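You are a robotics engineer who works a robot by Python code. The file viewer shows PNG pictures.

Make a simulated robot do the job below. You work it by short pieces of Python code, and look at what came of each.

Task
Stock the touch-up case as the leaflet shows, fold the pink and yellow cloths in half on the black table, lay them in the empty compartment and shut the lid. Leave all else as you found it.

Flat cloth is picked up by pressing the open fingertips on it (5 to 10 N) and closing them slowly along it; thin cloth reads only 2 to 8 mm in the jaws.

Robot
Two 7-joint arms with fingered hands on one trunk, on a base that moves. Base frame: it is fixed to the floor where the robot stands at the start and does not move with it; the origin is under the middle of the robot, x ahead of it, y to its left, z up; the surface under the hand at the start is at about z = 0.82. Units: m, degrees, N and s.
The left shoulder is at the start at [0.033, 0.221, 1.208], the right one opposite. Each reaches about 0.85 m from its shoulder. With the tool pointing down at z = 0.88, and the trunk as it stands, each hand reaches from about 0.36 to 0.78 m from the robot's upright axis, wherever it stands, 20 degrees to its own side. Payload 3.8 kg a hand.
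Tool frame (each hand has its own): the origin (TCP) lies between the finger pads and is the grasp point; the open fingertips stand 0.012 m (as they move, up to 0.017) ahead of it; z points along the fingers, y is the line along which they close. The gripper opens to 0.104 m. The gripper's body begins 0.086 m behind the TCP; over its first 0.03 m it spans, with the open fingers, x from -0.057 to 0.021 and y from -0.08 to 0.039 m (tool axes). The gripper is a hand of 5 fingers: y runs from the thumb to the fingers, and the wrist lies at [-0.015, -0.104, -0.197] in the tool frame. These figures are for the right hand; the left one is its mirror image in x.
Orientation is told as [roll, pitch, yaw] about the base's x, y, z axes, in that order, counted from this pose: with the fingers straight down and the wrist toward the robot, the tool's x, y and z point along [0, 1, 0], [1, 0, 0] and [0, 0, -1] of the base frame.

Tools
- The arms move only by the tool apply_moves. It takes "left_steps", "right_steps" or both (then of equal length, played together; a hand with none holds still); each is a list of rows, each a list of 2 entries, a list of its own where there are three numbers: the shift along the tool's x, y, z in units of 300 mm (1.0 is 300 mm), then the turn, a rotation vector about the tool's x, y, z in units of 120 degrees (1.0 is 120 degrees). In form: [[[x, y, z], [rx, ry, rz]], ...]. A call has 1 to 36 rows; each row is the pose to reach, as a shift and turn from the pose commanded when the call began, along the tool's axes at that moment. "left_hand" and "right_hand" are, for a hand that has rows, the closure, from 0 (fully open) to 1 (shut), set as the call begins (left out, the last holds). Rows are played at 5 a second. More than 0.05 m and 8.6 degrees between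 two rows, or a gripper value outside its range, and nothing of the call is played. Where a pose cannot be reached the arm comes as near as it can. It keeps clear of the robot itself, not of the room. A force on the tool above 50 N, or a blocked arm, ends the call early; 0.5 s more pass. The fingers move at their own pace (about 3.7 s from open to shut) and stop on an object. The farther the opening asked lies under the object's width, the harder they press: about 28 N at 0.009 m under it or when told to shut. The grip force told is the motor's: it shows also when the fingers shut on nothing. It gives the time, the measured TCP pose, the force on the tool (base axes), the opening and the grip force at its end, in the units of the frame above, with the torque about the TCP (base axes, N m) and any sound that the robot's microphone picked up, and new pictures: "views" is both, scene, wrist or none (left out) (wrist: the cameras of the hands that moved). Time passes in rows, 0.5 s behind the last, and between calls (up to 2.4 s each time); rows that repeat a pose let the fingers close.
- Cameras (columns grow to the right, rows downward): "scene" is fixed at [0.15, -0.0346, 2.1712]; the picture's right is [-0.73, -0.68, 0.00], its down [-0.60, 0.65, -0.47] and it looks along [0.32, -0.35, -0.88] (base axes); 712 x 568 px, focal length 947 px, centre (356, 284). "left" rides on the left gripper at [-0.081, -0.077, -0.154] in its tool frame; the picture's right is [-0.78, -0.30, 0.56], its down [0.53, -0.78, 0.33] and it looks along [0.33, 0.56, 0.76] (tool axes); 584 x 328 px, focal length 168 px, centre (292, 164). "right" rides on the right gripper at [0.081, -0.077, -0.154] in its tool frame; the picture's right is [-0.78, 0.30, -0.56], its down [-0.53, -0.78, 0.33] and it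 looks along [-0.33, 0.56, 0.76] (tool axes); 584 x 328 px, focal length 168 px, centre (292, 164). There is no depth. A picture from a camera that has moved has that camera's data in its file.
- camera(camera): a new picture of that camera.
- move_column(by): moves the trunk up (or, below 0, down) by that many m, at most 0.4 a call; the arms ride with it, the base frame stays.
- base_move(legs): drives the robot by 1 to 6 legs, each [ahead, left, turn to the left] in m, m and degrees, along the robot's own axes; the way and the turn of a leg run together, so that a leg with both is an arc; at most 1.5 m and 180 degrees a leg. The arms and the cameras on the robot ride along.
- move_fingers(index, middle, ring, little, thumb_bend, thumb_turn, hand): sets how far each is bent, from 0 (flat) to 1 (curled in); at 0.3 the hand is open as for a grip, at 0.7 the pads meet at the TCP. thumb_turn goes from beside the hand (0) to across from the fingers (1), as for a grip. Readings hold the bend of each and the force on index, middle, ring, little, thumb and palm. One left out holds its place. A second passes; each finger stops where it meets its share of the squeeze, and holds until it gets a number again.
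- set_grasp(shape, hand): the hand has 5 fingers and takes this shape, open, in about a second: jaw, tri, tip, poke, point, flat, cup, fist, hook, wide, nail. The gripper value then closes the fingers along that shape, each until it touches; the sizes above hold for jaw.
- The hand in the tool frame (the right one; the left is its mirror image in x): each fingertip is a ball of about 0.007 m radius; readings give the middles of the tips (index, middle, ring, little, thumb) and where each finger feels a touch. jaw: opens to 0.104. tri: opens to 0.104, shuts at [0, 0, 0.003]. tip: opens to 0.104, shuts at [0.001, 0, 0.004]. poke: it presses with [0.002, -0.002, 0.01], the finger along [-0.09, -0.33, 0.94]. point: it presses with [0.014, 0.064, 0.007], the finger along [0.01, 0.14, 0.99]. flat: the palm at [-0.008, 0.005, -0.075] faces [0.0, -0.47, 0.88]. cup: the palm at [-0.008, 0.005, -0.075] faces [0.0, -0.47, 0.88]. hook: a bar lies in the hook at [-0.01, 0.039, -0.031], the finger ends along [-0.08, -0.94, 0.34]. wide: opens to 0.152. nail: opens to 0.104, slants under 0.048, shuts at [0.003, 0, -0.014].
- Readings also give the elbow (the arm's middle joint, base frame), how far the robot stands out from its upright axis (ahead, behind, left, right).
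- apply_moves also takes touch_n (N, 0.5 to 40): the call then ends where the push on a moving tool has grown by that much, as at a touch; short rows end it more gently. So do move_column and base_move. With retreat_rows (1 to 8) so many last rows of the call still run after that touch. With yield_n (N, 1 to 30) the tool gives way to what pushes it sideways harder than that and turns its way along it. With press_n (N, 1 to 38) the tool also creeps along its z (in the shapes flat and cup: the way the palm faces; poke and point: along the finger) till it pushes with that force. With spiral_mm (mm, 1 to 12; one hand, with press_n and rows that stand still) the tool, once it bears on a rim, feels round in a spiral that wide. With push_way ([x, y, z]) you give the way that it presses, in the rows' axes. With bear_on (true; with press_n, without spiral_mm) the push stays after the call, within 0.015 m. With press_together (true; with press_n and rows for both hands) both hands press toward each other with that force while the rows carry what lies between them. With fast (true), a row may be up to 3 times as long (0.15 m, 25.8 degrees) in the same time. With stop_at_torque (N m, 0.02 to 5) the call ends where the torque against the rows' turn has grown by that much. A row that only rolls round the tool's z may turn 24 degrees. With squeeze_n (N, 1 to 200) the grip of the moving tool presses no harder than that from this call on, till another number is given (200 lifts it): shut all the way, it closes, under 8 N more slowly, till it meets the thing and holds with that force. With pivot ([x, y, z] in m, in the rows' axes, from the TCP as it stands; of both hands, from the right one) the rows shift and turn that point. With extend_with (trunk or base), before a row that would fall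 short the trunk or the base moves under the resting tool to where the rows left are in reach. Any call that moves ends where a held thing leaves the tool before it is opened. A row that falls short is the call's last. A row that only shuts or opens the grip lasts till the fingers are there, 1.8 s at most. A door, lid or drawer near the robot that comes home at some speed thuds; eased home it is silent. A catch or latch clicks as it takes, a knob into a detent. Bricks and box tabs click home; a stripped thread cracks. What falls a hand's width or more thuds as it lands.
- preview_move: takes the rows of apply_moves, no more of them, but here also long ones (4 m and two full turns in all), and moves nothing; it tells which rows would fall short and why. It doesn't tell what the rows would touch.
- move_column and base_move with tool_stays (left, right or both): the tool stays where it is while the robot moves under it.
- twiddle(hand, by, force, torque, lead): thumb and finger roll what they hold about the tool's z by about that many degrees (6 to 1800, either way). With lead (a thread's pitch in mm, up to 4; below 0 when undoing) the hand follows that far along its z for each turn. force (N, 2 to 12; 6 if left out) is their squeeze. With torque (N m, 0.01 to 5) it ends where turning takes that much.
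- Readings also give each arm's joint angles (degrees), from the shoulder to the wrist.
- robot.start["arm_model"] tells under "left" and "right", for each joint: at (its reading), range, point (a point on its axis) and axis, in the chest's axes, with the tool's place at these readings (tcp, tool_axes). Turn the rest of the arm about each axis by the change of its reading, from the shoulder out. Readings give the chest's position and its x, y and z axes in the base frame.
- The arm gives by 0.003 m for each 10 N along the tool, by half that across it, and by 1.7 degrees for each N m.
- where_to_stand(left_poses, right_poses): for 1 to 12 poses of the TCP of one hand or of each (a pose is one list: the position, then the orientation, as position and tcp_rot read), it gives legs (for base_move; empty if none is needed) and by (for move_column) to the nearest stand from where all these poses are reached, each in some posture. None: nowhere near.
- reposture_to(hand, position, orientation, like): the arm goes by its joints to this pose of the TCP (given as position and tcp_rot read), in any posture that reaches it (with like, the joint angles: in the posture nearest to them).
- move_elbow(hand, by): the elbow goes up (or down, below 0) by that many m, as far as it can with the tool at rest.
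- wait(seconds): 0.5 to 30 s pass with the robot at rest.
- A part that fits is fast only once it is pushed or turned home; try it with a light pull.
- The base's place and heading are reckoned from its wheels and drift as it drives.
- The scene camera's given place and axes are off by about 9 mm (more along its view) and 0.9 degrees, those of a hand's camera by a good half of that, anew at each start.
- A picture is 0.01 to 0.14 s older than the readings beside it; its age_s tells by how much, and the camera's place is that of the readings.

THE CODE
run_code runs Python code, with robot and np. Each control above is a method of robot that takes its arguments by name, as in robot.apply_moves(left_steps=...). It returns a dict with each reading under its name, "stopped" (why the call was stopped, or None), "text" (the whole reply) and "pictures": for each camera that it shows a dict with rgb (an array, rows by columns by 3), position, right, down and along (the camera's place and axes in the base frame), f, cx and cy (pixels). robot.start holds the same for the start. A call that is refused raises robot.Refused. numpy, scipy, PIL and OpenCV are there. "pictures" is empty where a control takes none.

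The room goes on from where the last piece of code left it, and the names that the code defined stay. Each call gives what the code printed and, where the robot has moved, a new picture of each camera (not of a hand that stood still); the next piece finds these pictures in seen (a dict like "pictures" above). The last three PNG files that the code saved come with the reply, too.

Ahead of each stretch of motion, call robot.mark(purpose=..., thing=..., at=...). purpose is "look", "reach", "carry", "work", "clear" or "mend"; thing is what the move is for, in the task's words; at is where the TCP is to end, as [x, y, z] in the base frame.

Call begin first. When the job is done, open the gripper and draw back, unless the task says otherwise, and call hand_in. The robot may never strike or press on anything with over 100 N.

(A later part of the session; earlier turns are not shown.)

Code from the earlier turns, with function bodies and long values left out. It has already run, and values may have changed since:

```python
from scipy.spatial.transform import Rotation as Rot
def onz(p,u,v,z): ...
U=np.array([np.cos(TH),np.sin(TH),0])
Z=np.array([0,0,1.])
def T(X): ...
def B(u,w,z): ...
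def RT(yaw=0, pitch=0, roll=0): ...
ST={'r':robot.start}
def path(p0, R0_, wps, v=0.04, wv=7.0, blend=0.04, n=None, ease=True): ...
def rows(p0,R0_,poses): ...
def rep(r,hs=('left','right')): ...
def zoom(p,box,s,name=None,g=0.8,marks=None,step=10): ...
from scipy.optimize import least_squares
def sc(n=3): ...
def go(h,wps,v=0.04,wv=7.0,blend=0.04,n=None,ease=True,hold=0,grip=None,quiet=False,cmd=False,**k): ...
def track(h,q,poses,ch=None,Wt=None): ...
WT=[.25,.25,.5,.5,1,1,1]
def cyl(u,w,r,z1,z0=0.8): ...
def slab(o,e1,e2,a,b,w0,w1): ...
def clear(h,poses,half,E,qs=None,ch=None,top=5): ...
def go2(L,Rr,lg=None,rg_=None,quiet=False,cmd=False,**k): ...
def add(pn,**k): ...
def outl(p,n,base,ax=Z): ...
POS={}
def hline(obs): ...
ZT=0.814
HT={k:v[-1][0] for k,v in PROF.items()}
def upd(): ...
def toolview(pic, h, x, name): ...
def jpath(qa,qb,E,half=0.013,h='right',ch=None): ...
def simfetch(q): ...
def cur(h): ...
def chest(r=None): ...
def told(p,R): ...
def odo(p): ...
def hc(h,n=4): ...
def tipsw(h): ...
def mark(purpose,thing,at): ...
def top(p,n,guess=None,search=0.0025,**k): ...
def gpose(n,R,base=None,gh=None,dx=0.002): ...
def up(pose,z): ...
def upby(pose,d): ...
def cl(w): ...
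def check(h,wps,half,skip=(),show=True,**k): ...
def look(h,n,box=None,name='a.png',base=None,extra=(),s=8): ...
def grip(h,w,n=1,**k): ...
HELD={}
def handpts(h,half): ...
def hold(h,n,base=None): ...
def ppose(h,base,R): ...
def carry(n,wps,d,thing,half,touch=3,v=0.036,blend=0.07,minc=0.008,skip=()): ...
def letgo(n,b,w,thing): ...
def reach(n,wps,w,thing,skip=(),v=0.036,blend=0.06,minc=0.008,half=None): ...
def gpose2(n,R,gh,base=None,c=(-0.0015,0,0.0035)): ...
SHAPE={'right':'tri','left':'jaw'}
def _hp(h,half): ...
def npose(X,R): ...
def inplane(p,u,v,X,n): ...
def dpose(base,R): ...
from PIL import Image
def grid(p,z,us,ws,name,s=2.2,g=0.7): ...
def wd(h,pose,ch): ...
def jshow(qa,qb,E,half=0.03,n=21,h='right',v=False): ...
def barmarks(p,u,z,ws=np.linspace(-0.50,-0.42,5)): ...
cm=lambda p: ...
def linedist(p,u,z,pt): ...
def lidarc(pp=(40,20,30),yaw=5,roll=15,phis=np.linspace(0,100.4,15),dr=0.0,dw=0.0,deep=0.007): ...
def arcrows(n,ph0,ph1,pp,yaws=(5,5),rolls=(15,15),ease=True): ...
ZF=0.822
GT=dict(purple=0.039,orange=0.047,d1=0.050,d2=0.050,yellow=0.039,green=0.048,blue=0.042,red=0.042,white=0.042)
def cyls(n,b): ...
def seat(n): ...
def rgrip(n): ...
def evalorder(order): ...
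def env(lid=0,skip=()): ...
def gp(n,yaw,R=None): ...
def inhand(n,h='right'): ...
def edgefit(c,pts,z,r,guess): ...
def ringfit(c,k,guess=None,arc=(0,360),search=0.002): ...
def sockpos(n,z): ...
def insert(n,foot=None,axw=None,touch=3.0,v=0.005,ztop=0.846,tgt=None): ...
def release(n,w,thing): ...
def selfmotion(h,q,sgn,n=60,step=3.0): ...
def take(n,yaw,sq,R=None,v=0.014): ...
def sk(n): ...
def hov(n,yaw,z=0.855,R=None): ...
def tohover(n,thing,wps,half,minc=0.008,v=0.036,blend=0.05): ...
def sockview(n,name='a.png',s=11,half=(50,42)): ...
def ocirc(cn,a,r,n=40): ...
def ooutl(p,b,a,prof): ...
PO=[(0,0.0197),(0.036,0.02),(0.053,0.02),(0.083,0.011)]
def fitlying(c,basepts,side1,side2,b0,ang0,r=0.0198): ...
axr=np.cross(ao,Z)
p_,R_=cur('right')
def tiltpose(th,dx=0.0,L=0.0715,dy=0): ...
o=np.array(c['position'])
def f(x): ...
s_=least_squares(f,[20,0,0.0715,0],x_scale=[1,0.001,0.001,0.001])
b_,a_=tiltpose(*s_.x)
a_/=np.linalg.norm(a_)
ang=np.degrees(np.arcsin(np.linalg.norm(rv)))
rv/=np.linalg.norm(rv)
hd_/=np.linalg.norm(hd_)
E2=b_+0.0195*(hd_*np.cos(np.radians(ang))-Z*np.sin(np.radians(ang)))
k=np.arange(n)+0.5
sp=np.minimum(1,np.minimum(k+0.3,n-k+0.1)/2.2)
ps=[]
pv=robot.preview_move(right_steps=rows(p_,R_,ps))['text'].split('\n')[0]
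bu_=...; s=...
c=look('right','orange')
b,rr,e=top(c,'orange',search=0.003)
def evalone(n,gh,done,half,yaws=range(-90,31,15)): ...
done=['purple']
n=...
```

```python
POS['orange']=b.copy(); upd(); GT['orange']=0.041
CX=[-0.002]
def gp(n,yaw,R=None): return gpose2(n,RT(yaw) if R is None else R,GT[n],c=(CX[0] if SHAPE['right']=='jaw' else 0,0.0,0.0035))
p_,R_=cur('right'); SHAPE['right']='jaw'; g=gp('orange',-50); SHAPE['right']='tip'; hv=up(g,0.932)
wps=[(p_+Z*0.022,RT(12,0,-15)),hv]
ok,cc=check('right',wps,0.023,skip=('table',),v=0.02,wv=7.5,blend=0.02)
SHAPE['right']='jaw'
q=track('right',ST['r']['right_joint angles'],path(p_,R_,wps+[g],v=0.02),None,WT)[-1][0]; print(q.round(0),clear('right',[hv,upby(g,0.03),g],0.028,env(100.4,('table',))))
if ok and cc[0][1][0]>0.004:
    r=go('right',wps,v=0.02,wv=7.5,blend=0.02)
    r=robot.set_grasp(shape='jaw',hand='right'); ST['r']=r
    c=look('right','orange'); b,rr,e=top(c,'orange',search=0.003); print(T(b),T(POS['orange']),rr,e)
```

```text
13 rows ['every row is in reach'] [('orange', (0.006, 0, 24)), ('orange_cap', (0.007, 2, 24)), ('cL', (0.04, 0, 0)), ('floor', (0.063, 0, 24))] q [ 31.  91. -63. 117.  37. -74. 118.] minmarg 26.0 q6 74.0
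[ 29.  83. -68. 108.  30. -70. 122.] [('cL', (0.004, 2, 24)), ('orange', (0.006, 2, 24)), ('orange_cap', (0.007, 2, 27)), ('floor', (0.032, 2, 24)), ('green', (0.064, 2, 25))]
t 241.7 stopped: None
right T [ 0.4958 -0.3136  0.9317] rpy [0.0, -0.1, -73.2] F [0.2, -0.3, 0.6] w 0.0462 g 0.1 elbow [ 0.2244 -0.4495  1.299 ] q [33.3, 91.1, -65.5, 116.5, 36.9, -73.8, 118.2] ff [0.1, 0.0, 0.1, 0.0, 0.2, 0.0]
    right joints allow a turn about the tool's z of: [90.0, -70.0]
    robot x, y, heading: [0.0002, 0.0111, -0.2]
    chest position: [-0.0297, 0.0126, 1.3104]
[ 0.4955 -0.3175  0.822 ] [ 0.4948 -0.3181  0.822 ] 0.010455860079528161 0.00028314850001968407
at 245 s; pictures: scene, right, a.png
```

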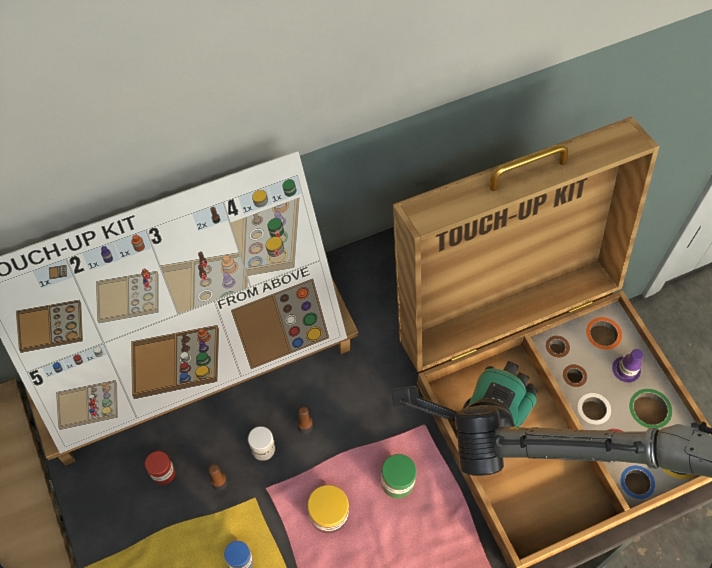

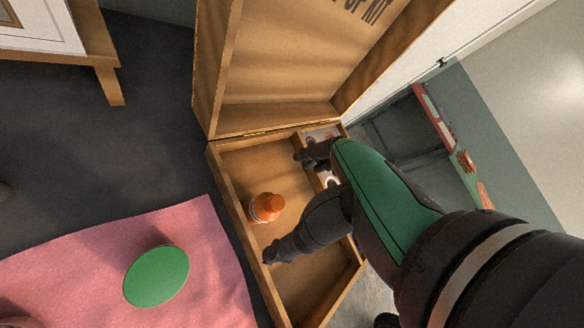

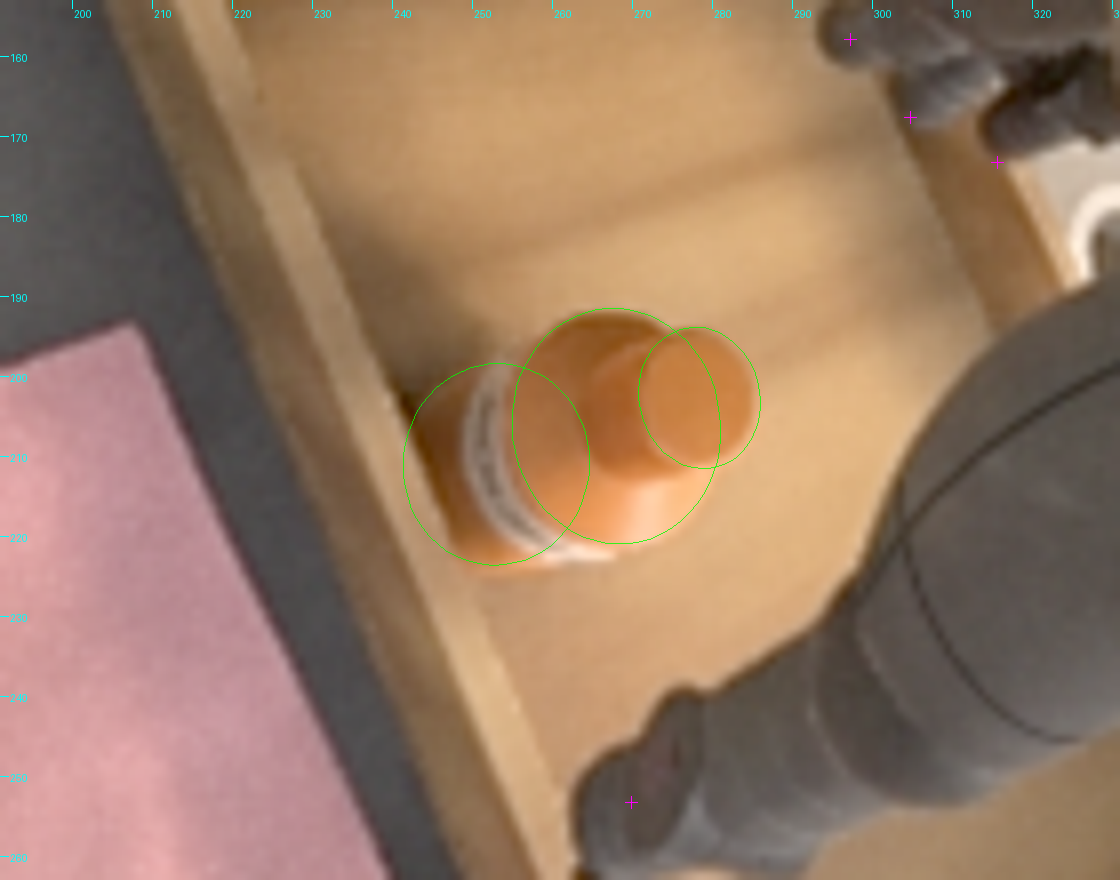

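```python
POS['orange']=b.copy(); upd(); GT['orange']=0.042
def take(n,yaw,ask,sq,R=None,v=0.014,w=None,nrows=None):
    g=gp(n,yaw,R); p_,R_=cur('right')
    pv=robot.preview_move(right_steps=rows(p_,R_,path(p_,R_,[g],v=v,n=nrows)))['text'].split('\n')[0]
    if 'every row' not in pv: print(pv); return None
    r=go('right',[g],v=v,n=nrows,grip=None if w is None else cl(w),**({} if w is None else dict(squeeze_n=sq)))
    if r['stopped'] or np.linalg.norm(cur('right')[0]-g[0])>0.003: print('NOT THERE'); return None
    r=grip('right',ask,n=2,squeeze_n=sq); print('touch',r.get('right_touch'),'circle',inhand(n).round(4)); hold('right',n); print(HELD['right'][1].round(4))
    c=look('right',n); p_,R_=cur('right'); b,rr,e=top(c,n); print('top in hand',(R_.T@(b+Z*HT[n]-p_)).round(4),round(rr,4),round(e,5)); return c
c=take('orange',-50,0.029,14,w=0.052,nrows=9)
```

```text
t 249.4 stopped: None
right T [ 0.4974 -0.3123  0.8678] rpy [0.4, 0.1, -73.1] F [0.3, -0.4, 1.4] w 0.0515 g 0.1 elbow [ 0.2376 -0.4369  1.2611] q [29.4, 83.3, -68.2, 108.2, 30.2, -69.7, 122.0] ff [0.1, 0.0, 0.1, 0.0, 0.6, 0.0]
    right joints allow a turn about the tool's z of: [90.0, -70.0]
    robot x, y, heading: [0.0002, 0.0111, -0.2]
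    chest position: [-0.0297, 0.0126, 1.3104]
t 250.8 None w 0.0344 g 9.4 ff [4.9, 2.8, 0.1, 0.0, 8.0, 0.0] F [0.0, -0.1, 1.3] [[0.006, 0.025, 0.0039], [-0.0111, 0.0261, 0.0041], [-0.0267, 0.0216, 0.0017], [-0.043, 0.0234, -0.0123], [0.0003, -0.0233, 0.0028]]
touch [[0.0038, 0.0207, 0.004], [-0.0089, 0.0203, 0.0032], None, None, [-0.0007, -0.0163, 0.0028]] circle [-0.0041  0.0017  0.0254]
[-0.0031  0.0003  0.046 ]
top in hand [-0.0031  0.0006 -0.037 ] 0.0147 0.00088
at 251 s; pictures: scene, right, a.png
```

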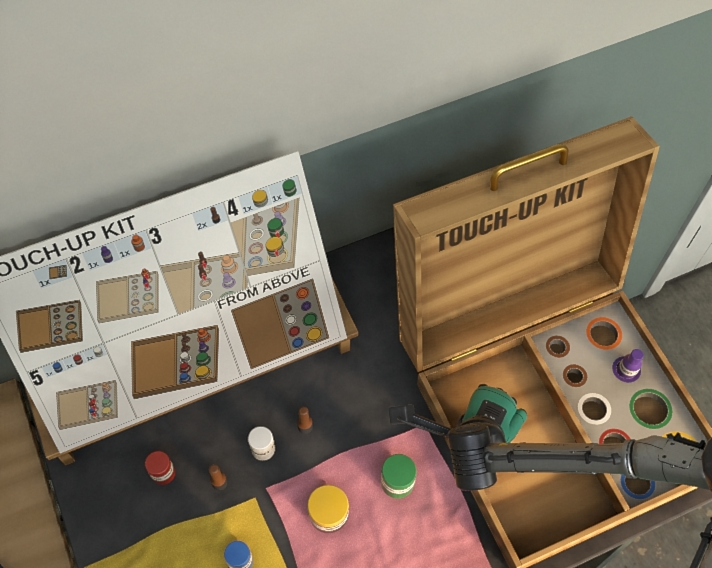

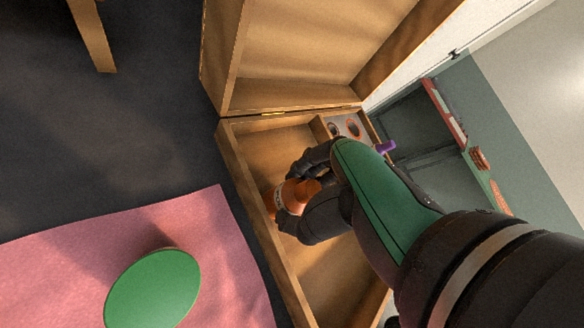

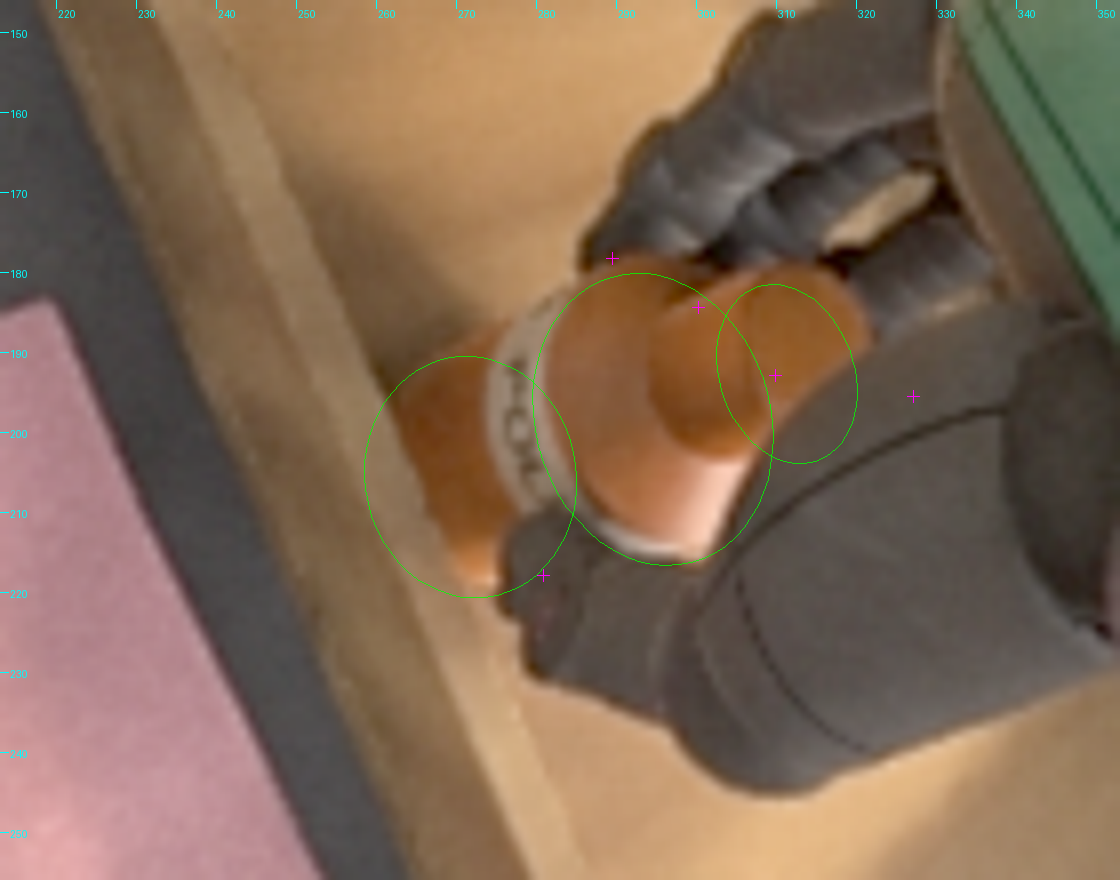

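```python
c0=c; HELD['right']=('orange',np.array([-0.0035,0.0015,0.0445]),np.array([0,0,-1.0]))
p_,R_=cur('right'); mark('carry','orange bottle',hov('orange',-60,ZF)[0])
wps=[ppose('right',B(0.50,-0.335,0.845),RT(-50)),ppose('right',B(0.535,-0.425,0.866),RT(-56))]
ok,cc=check('right',wps,0.02,skip=sk('orange'),v=0.018,blend=0.03)
if ok:
    r=go('right',wps,v=0.018,blend=0.03); print(r['right_fingertips'],r.get('right_touch'))
    c=hc('right'); zoom(c0,(250,160,335,235),8,'b.png',g=0.6,marks=[]); zoom(c,(250,160,335,235),8,'a.png',g=0.6,marks=[])
    Image.fromarray(np.hstack([np.array(Image.open('b.png')),np.array(Image.open('a.png'))])).save('a.png')
```

```text
10 rows ['every row is in reach'] [('cL', (0.01, 0, 50)), ('div', (0.027, 9, 54)), ('cB', (0.052, 9, 56)), ('lidB', (0.059, 9, 56))] q [ 31.  92. -65.  98.  43. -60. 111.] minmarg 35.0 q6 69.0
t 253.2 stopped: None
right T [ 0.5373 -0.4185  0.9106] rpy [0.2, -0.2, -78.7] F [0.4, -0.3, -0.7] w 0.0335 g 13.4 elbow [ 0.2225 -0.4499  1.3009] q [30.2, 91.9, -65.3, 98.1, 42.1, -60.1, 111.4] ff [7.3, 4.8, 0.0, 0.1, 12.1, 0.0]
    right joints allow a turn about the tool's z of: [120.0, -50.0]
    robot x, y, heading: [0.0002, 0.0111, -0.2]
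    chest position: [-0.0297, 0.0125, 1.3104]
[[0.006, 0.025, 0.0039], [-0.0111, 0.0261, 0.0041], [-0.0272, 0.019, 0.0005], [-0.0426, 0.0212, -0.0121], [0.0003, -0.0222, 0.0018]] [[0.0039, 0.0207, 0.0046], [-0.0087, 0.0213, 0.0039], None, None, [-0.0011, -0.0175, 0.0026]]
at 253 s; pictures: scene, right, b.png, a.png
```

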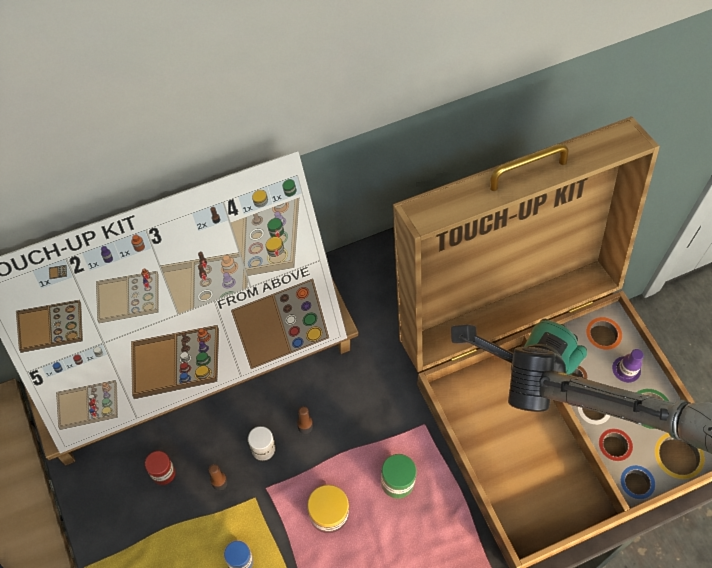

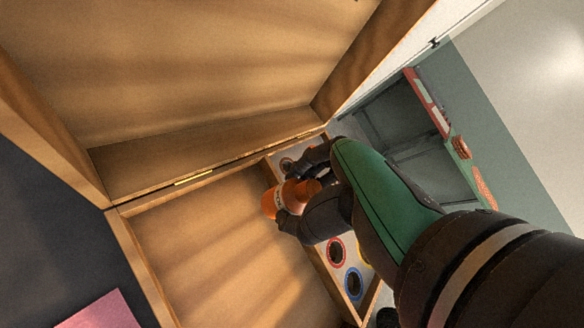

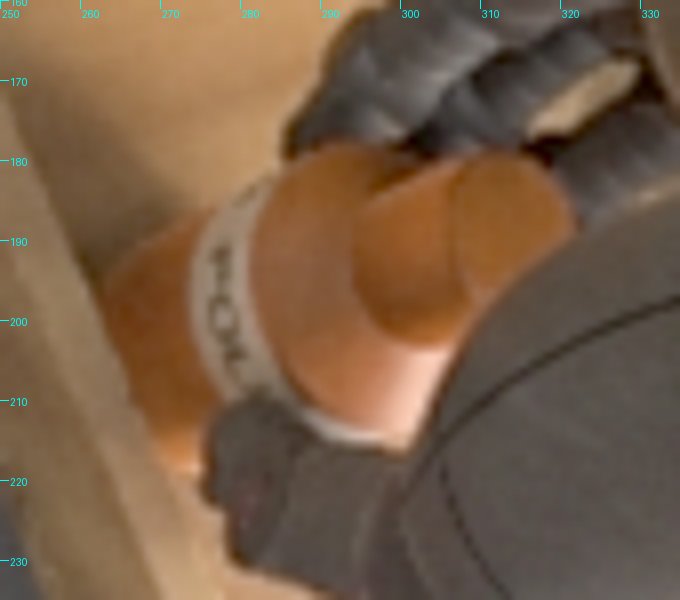

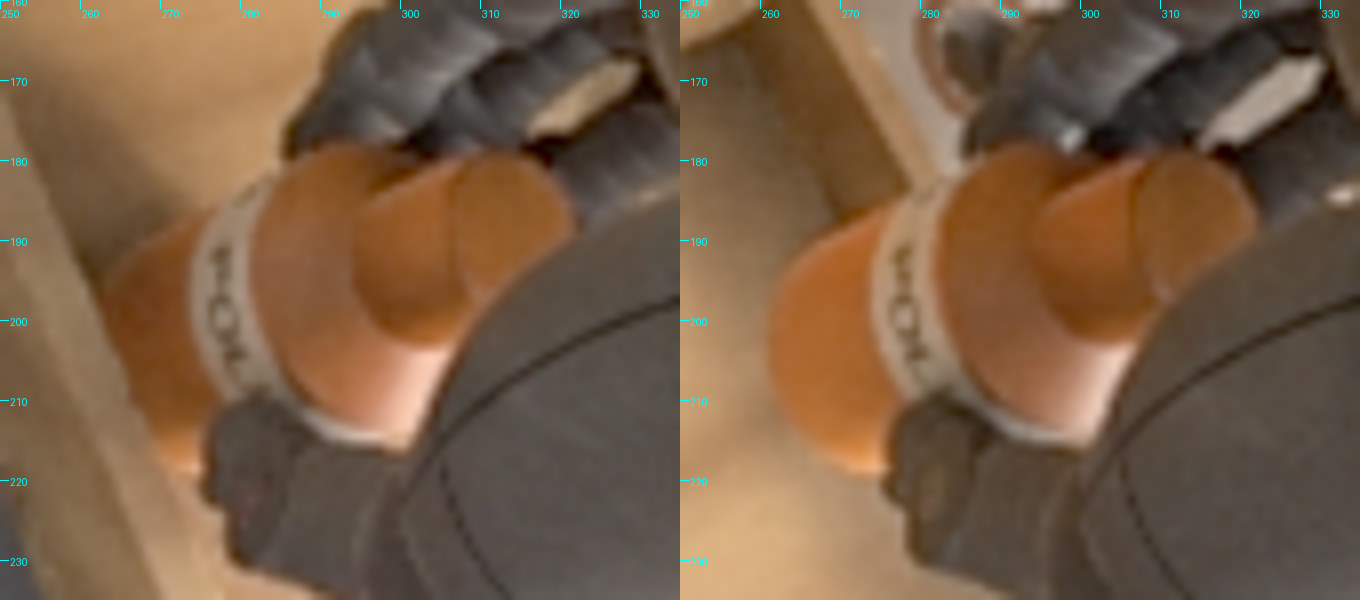

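```python
def tohover(n,thing,wps,half,minc=0.008,v=0.036,blend=0.05):
    ok,c=check('right',wps,half,skip=sk(n),v=v,blend=blend)
    dn=upby(wps[-1],ZF-T(wps[-1][0]+wps[-1][1]@HELD['right'][1])[2]); print('seated',clear('right',[dn],half+0.005,env(100.4,sk(n)),top=3))
    if not(ok and c[0][1][0]>minc): print('NOT MOVED'); return None
    mark('carry',thing,dn[0]); r=go('right',wps,v=v,blend=blend); print(r.get('right_touch'),'circle',inhand(n).round(4))
    if r['stopped']: return None
    return sockview(n)
hv=hov('orange',-60,0.853)
c=tohover('orange','orange bottle',[ppose('right',B(0.558,-0.53,0.868),RT(-60)),hv],0.02,v=0.02,blend=0.03)
```

```text
10 rows ['every row is in reach'] [('div', (0.016, 1, 54)), ('cB', (0.023, 9, 56)), ('lidR', (0.031, 9, 3)), ('lidB', (0.032, 9, 56))] q [ 29.  88. -67.  67.  57. -43.  90.] minmarg 47.0 q6 59.0
seated [('cR', (0.012, 0, 12)), ('cB', (0.014, 0, 0)), ('lidB', (0.021, 0, 0))]
t 255.7 stopped: None
right T [ 0.5617 -0.571   0.8974] rpy [-0.3, 0.1, -83.0] F [0.1, -0.4, -0.9] w 0.0335 g 13.7 elbow [ 0.229  -0.4449  1.282 ] q [27.8, 87.9, -65.5, 67.4, 57.0, -42.9, 90.1] ff [7.2, 4.7, 0.0, 0.0, 12.1, 0.1]
    right joints allow a turn about the tool's z of: [60.0, -30.0]
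    robot x, y, heading: [0.0002, 0.0111, -0.2]
    chest position: [-0.0297, 0.0124, 1.3104]
[[0.004, 0.0214, 0.0041], [-0.0088, 0.0214, 0.0042], None, None, [-0.0011, -0.0169, 0.0023]] circle [-0.004   0.0023  0.0249]
h_b1 [213. 237.] [0.0016 0.0002] 0.00014
h_b2 [239. 276.] [0.0015 0.    ] 0.00016
h_green [318. 284.] [ 0.001  -0.0009] 0.00036
h_orange [268. 205.] [0.0019 0.    ] 0.00035
h_purple [292. 244.] [1.6e-03 1.0e-04] 0.00081
base [ 0.5595 -0.5776  0.8529] socket [ 0.5611 -0.5771  0.839 ]
at 256 s; pictures: scene, right, a.png
```

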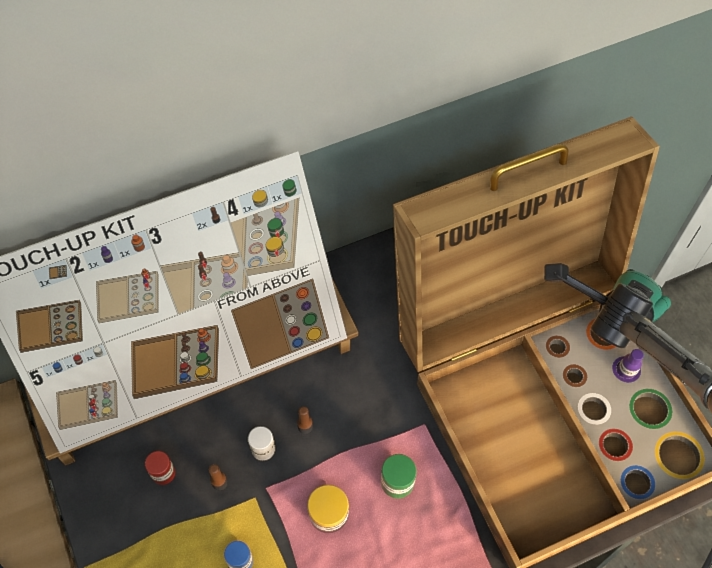

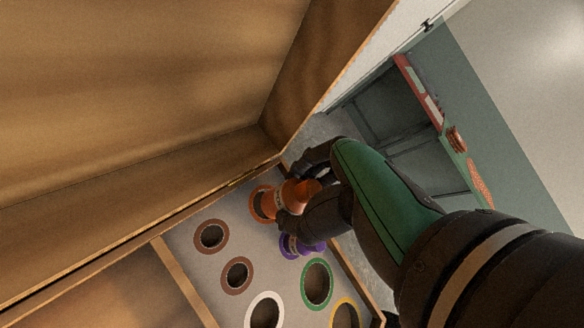

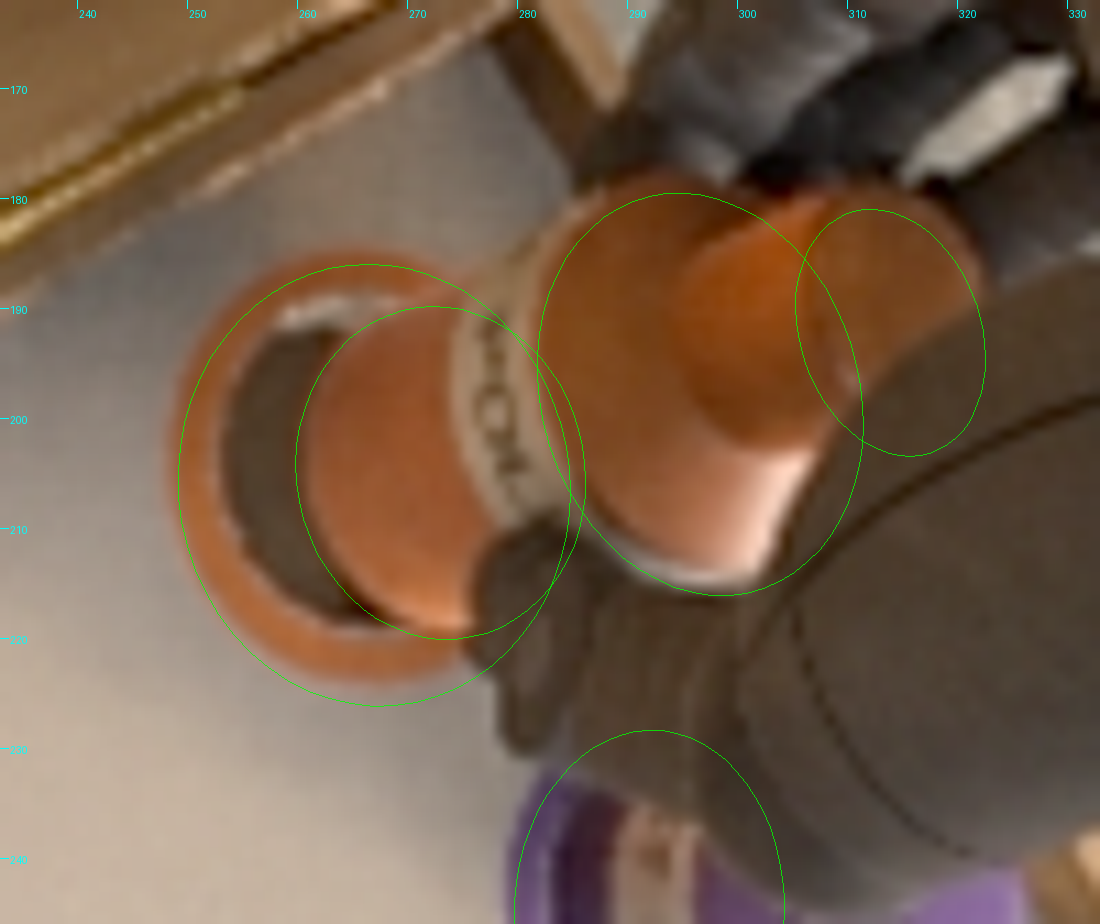

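```python
SO=np.array([0.0018,0.0])
p_,R_=cur('right'); b0=p_+R_@HELD['right'][1]
pts=[(260.6,203),(261.6,196),(264.5,191.5),(262,210),(265,215),(269,218),(273,219)]
for dz in (0,0.001,0.002):
    bb,f=edgefit(c,pts,b0[2]+dz,0.0197,b0); tp,f2=edgefit(c,[(306.5,189),(308.3,182.5),(313,179.0),(318.5,181.5),(321.7,187.5),(308.7,196)],b0[2]+dz+0.083,0.0105,b0)
    print(dz,'foot',(R_.T@(bb-p_)).round(4),'top',(R_.T@(tp-p_)).round(4),np.abs(f).max().round(4),np.abs(f2).max().round(4))
bb,f=edgefit(c,pts,b0[2],0.0197,b0)
b=insert('orange',bb,None,touch=3.5)
```

```text
0 foot [-0.003   0.0029  0.0445] top [-0.004   0.004  -0.0385] 0.0008 0.0006
0.001 foot [-0.0026  0.0026  0.0435] top [-0.0034  0.0033 -0.0395] 0.0007 0.0005
0.002 foot [-0.0023  0.0023  0.0425] top [-0.0027  0.0026 -0.0405] 0.0007 0.0005
t 257.9 stopped: stopped in row 8 (right hand): the force on the tool changed by as much as was asked; the commanded pose now lies on the row's line, as far along as the tool got
right T [ 0.5649 -0.5699  0.8683] rpy [-0.3, 0.0, -83.0] F [0.2, -0.5, -0.2] w 0.0335 g 13.7 elbow [ 0.2376 -0.4368  1.2589] q [27.2, 82.8, -65.5, 61.9, 55.1, -41.2, 90.3] ff [7.5, 5.1, 0.0, 0.1, 12.5, 0.0]
    right joints allow a turn about the tool's z of: [50.0, -30.0]
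    robot x, y, heading: [0.0002, 0.0111, -0.2]
    chest position: [-0.0297, 0.0122, 1.3104]
    stopped in row 8 (right hand): the force on the tool changed by as much as was asked; the commanded pose now lies on the row's line, as far along as the tool got
foot at [ 0.564  -0.5775  0.8238] socket [ 0.5635 -0.5774] [[0.0037, 0.0218, 0.0046], [-0.0084, 0.0209, 0.0034], None, None, [-0.0016, -0.0167, 0.002]]
at 258 s; pictures: scene, right, a.png
```

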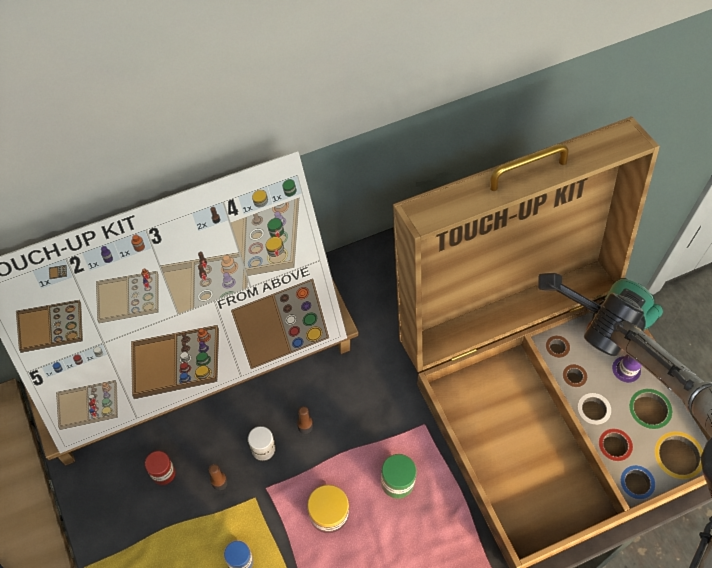

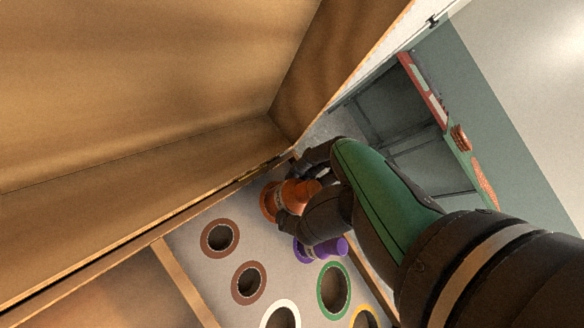

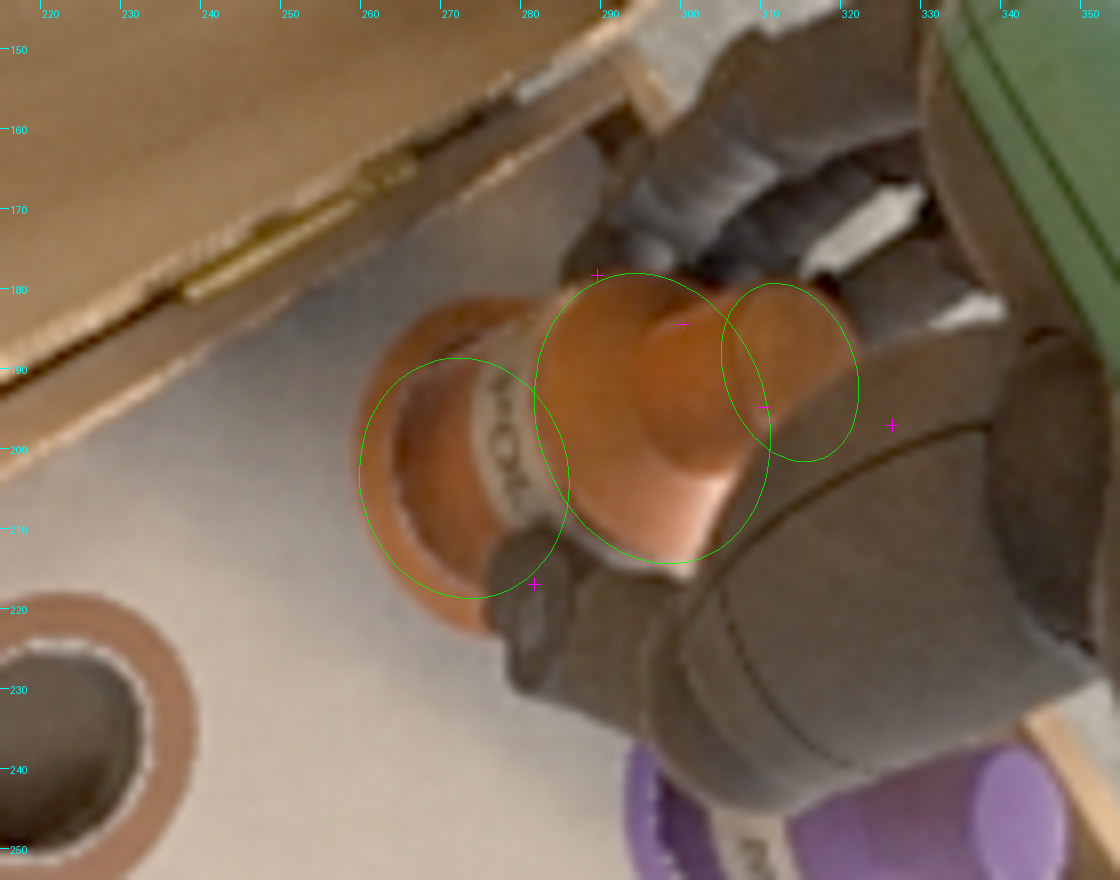

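```python
r=release('orange',0.051,'orange bottle')
p_,R_=cur('right'); g=gp('d1',-35); hv=(g[0]+B(-0.012,0,0.062),g[1])
wps=[upby((p_,R_),0.062),(B(0.525,-0.30,0.95),RT(-45)),(B(0.58,-0.15,0.945),RT(-38)),hv]
ok,cc=check('right',wps,0.026,skip=('table',),v=0.04,blend=0.04)
SHAPE['right']='tri'; print(clear('right',[hv],0.054,env(100.4)), clear('right',[upby(g,0.03),g],0.018,env(100.4,('table',)))); SHAPE['right']='jaw'
if ok and cc[0][1][0]>0.003:
    mark('reach','brown dauber',g[0]); r=go('right',wps,v=0.04,blend=0.04)
    r=robot.set_grasp(shape='tri',hand='right'); ST['r']=r; SHAPE['right']='tri'
    c=look('right','d1'); b,rr,e=top(c,'d1',search=0.003); print(T(b),T(POS['d1']),rr,e)
```

```text
t 259.3 None w 0.049 g 0.1 ff [0.1, 0.1, 0.0, 0.0, 0.0, 0.1] F [-0.1, -0.2, 0.0] [[0.0055, 0.0315, 0.0037], [-0.0111, 0.0323, 0.0033], [-0.0271, 0.0323, -0.0001], [-0.0424, 0.0345, -0.0117], [-0.0014, -0.0329, 0.0025]]
16 rows ['every row is in reach'] [('orange', (0.004, 0, 6)), ('orange_cap', (0.01, 1, 6)), ('lidB', (0.025, 0, 0)), ('cB', (0.025, 0, 0))] q [ 44.  48. -56.  90.  23. -88.  94.] minmarg 26.0 q6 89.0
[('leaflet', (0.014, 0, 0)), ('shelf', (0.017, 0, 0)), ('leg', (0.05, 0, 6)), ('d1_cap', (0.053, 0, 0)), ('white', (0.069, 0, 24))] [('d1_cap', (0.008, 1, 24)), ('leaflet', (0.016, 0, 3)), ('shelf', (0.017, 1, 3)), ('d1', (0.02, 1, 24)), ('white', (0.031, 1, 24))]
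t 263.1 stopped: None
right T [ 0.6092 -0.0986  0.9296] rpy [0.2, 0.0, -58.4] F [-0.1, -0.5, 0.5] w 0.0493 g 0.1 elbow [ 0.3177 -0.3106  1.172 ] q [46.3, 48.4, -59.5, 89.4, 25.1, -87.2, 95.7] ff [0.1, 0.0, 0.0, 0.0, 0.1, 0.0]
    right joints allow a turn about the tool's z of: [80.0, -160.0]
    robot x, y, heading: [0.0002, 0.0111, -0.2]
    chest position: [-0.03, 0.0127, 1.3115]
[ 0.6148 -0.1031  0.814 ] [ 0.6187 -0.1038  0.814 ] 0.005709682975050195 0.0003406493356530797
at 264 s; pictures: scene, right, a.png
```

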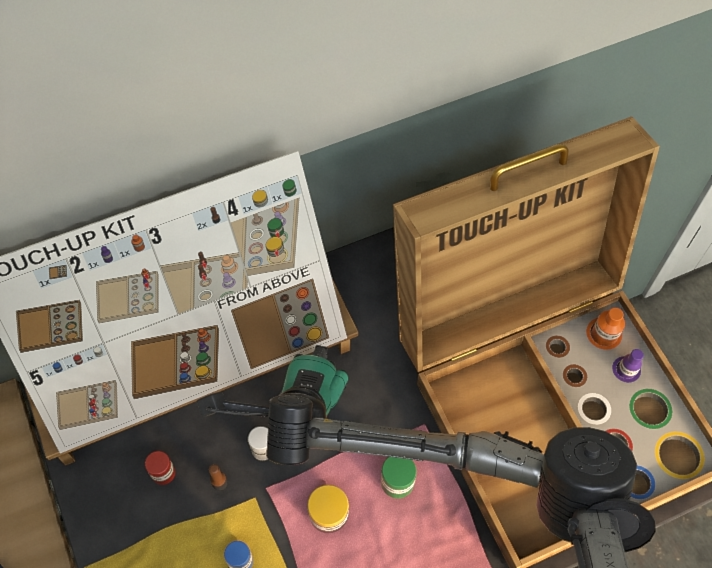

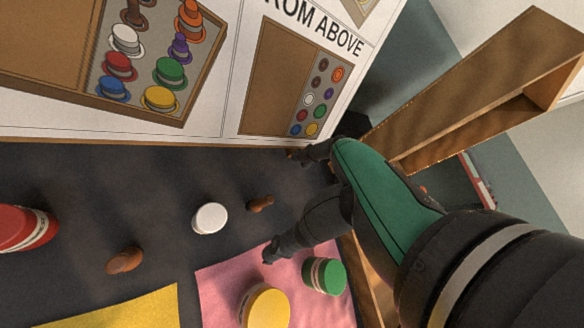

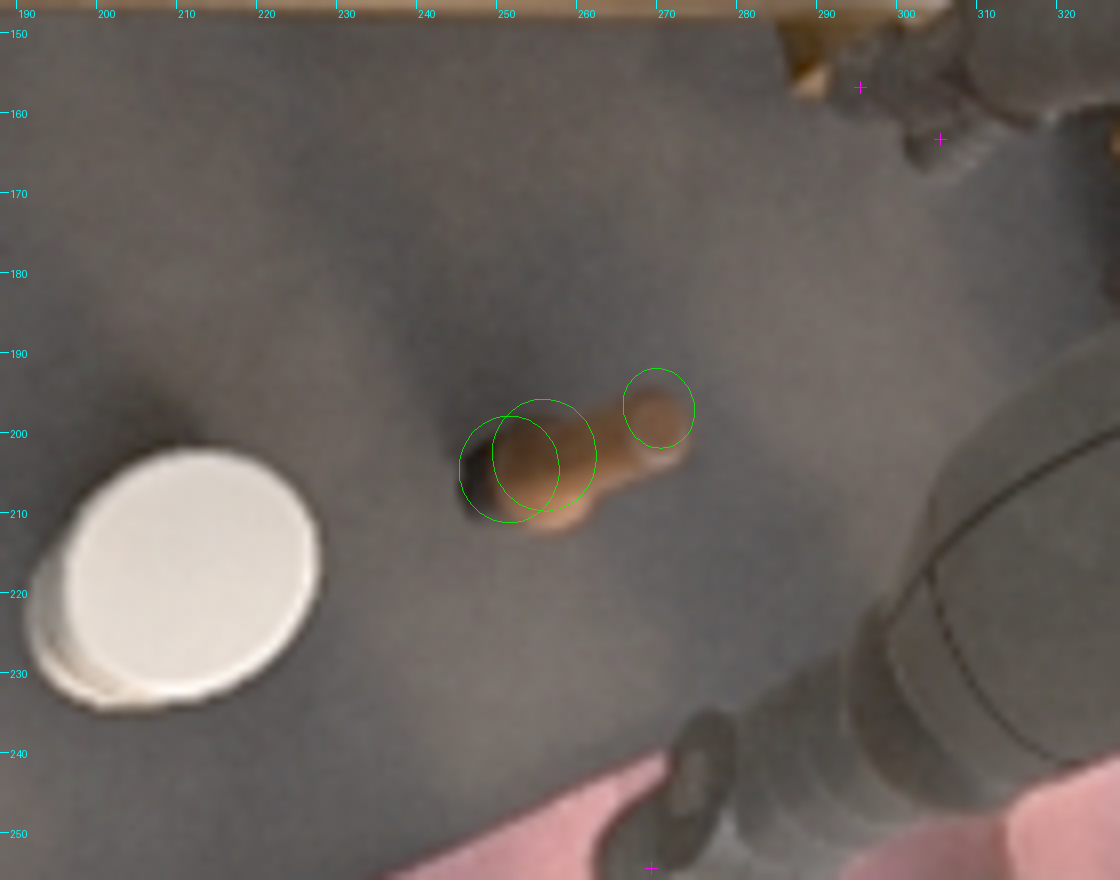

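```python
POS['d1']=B(0.6153,-0.1033,ZT); upd(); GT['d1']=GT['d2']=0.049
def gp(n,yaw,R=None): return gpose2(n,RT(yaw) if R is None else R,GT[n],c=((CX[0],0.001,0.0035) if SHAPE['right']=='jaw' else (0,0.001,0.0035)))
c=take('d1',-35,0.0,6,w=0.028,nrows=12)
```

```text
t 266.7 stopped: None
right T [ 0.614  -0.099   0.8666] rpy [0.1, 0.1, -58.0] F [0.1, -0.5, 0.4] w 0.0279 g 0.2 elbow [ 0.3145 -0.2933  1.1539] q [44.1, 44.2, -62.9, 79.9, 22.0, -78.9, 97.6] ff [0.0, 0.0, 0.0, 0.0, 0.0, 0.0]
    right joints allow a turn about the tool's z of: [70.0, -70.0]
    robot x, y, heading: [0.0002, 0.0111, -0.2]
    chest position: [-0.03, 0.0128, 1.3116]
t 268.6 None w 0.004 g 5.4 ff [3.3, 2.0, 0.1, 0.0, 4.2, 0.0] F [-0.2, -0.3, 0.9] [[0.0078, 0.0101, 0.0032], [-0.0082, 0.008, 0.0029], [-0.0256, -0.0065, -0.0607], [-0.037, -0.0079, -0.0675], [-0.0008, -0.0118, 0.004]]
touch [[0.0059, 0.0052, 0.0042], [-0.0041, 0.0046, 0.0039], None, None, [0.0012, -0.007, 0.0033]] circle [0.001  0.0001 0.0121]
[-0.0003  0.001   0.0529]
top in hand [ 0.002   0.0025 -0.0161] 0.0063 0.00031
at 269 s; pictures: scene, right, a.png
```

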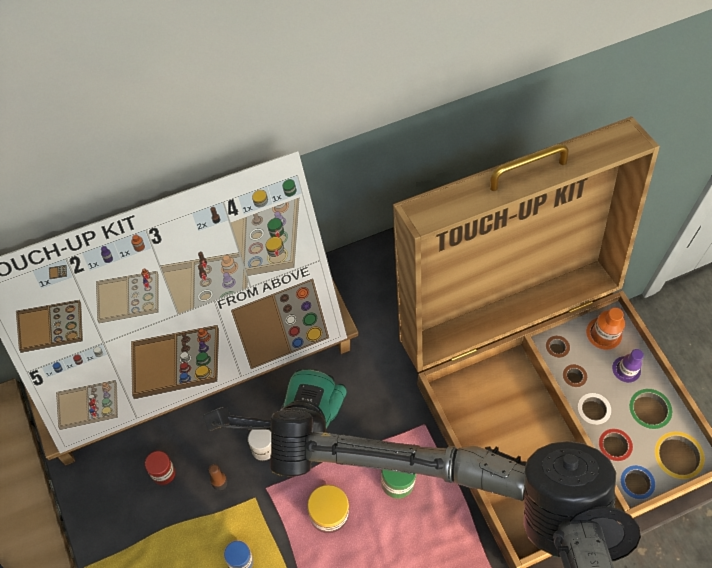

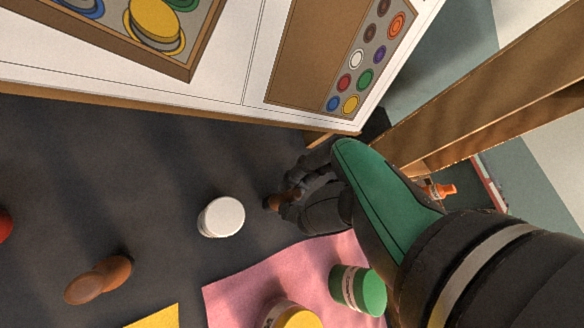

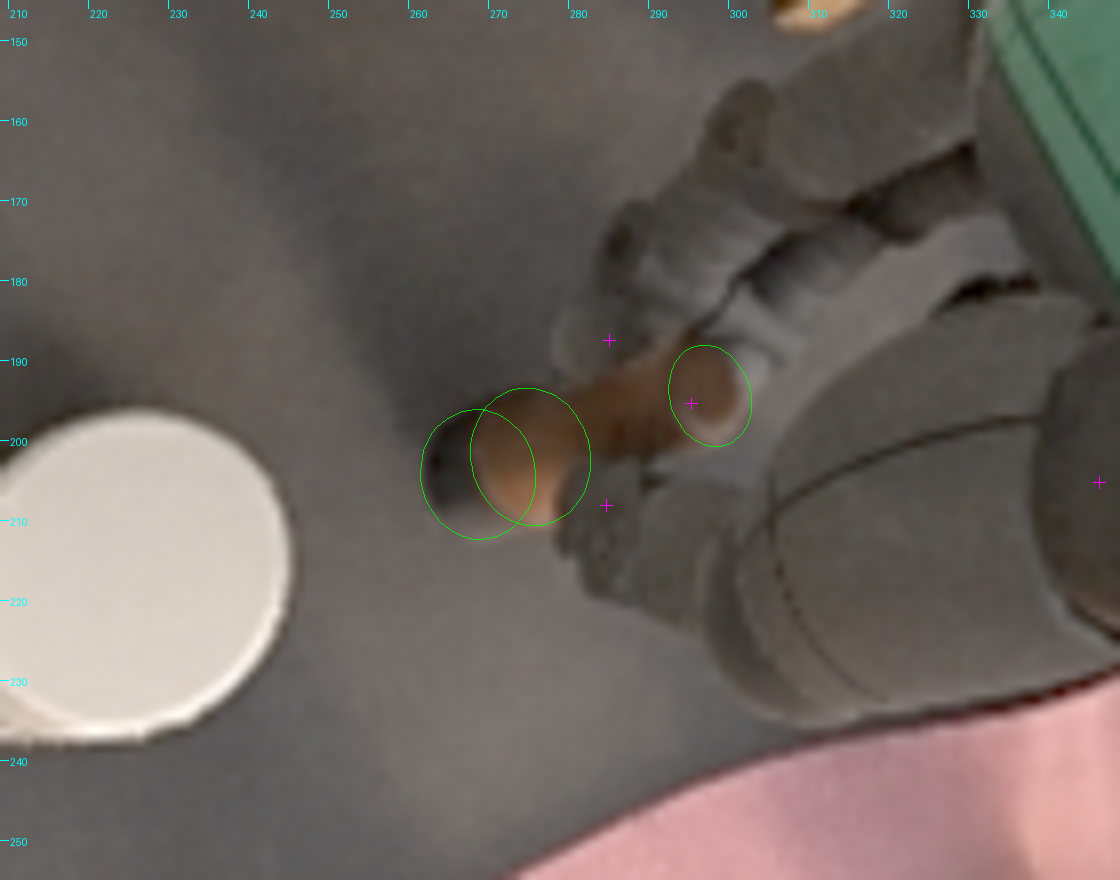

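```python
p_,R_=cur('right'); hv=hov('d1',-45,0.853)
wps=[upby((p_,R_),0.025),ppose('right',B(0.553,-0.23,0.872),RT(-40)),ppose('right',B(0.558,-0.46,0.872),RT(-45)),hv]
c=tohover('d1','brown dauber',wps,0.008,v=0.028,blend=0.04)
```

```text
18 rows ['every row is in reach'] [('div', (0.013, 16, 50)), ('cB', (0.02, 17, 56)), ('cL', (0.021, 8, 56)), ('shelf', (0.025, 0, 3))] q [ 29.  91. -67.  81.  49. -41.  90.] minmarg 32.0 q6 83.0
seated [('cB', (0.015, 0, 0)), ('lidB', (0.016, 0, 0)), ('div', (0.016, 0, 24))]
t 271.5 stopped: stopped in row 13 (right hand): the held thing left the tool; the commanded pose is now the measured one
right T [ 0.557  -0.3803  0.926 ] rpy [0.1, 0.1, -65.9] F [0.2, -0.1, 0.0] w 0.0 g 1.9 elbow [ 0.2243 -0.4489  1.301 ] q [25.1, 91.3, -56.9, 100.2, 40.7, -56.9, 101.4] ff [0.0, 0.1, 0.1, 0.0, 0.1, 0.0]
    right joints allow a turn about the tool's z of: [130.0, -40.0]
    robot x, y, heading: [0.0002, 0.0111, -0.2]
    chest position: [-0.0303, 0.0124, 1.3116]
    stopped in row 13 (right hand): the held thing left the tool; the commanded pose is now the measured one
None circle [0.0001 0.0015 0.0088]
at 272 s; pictures: scene, right
```

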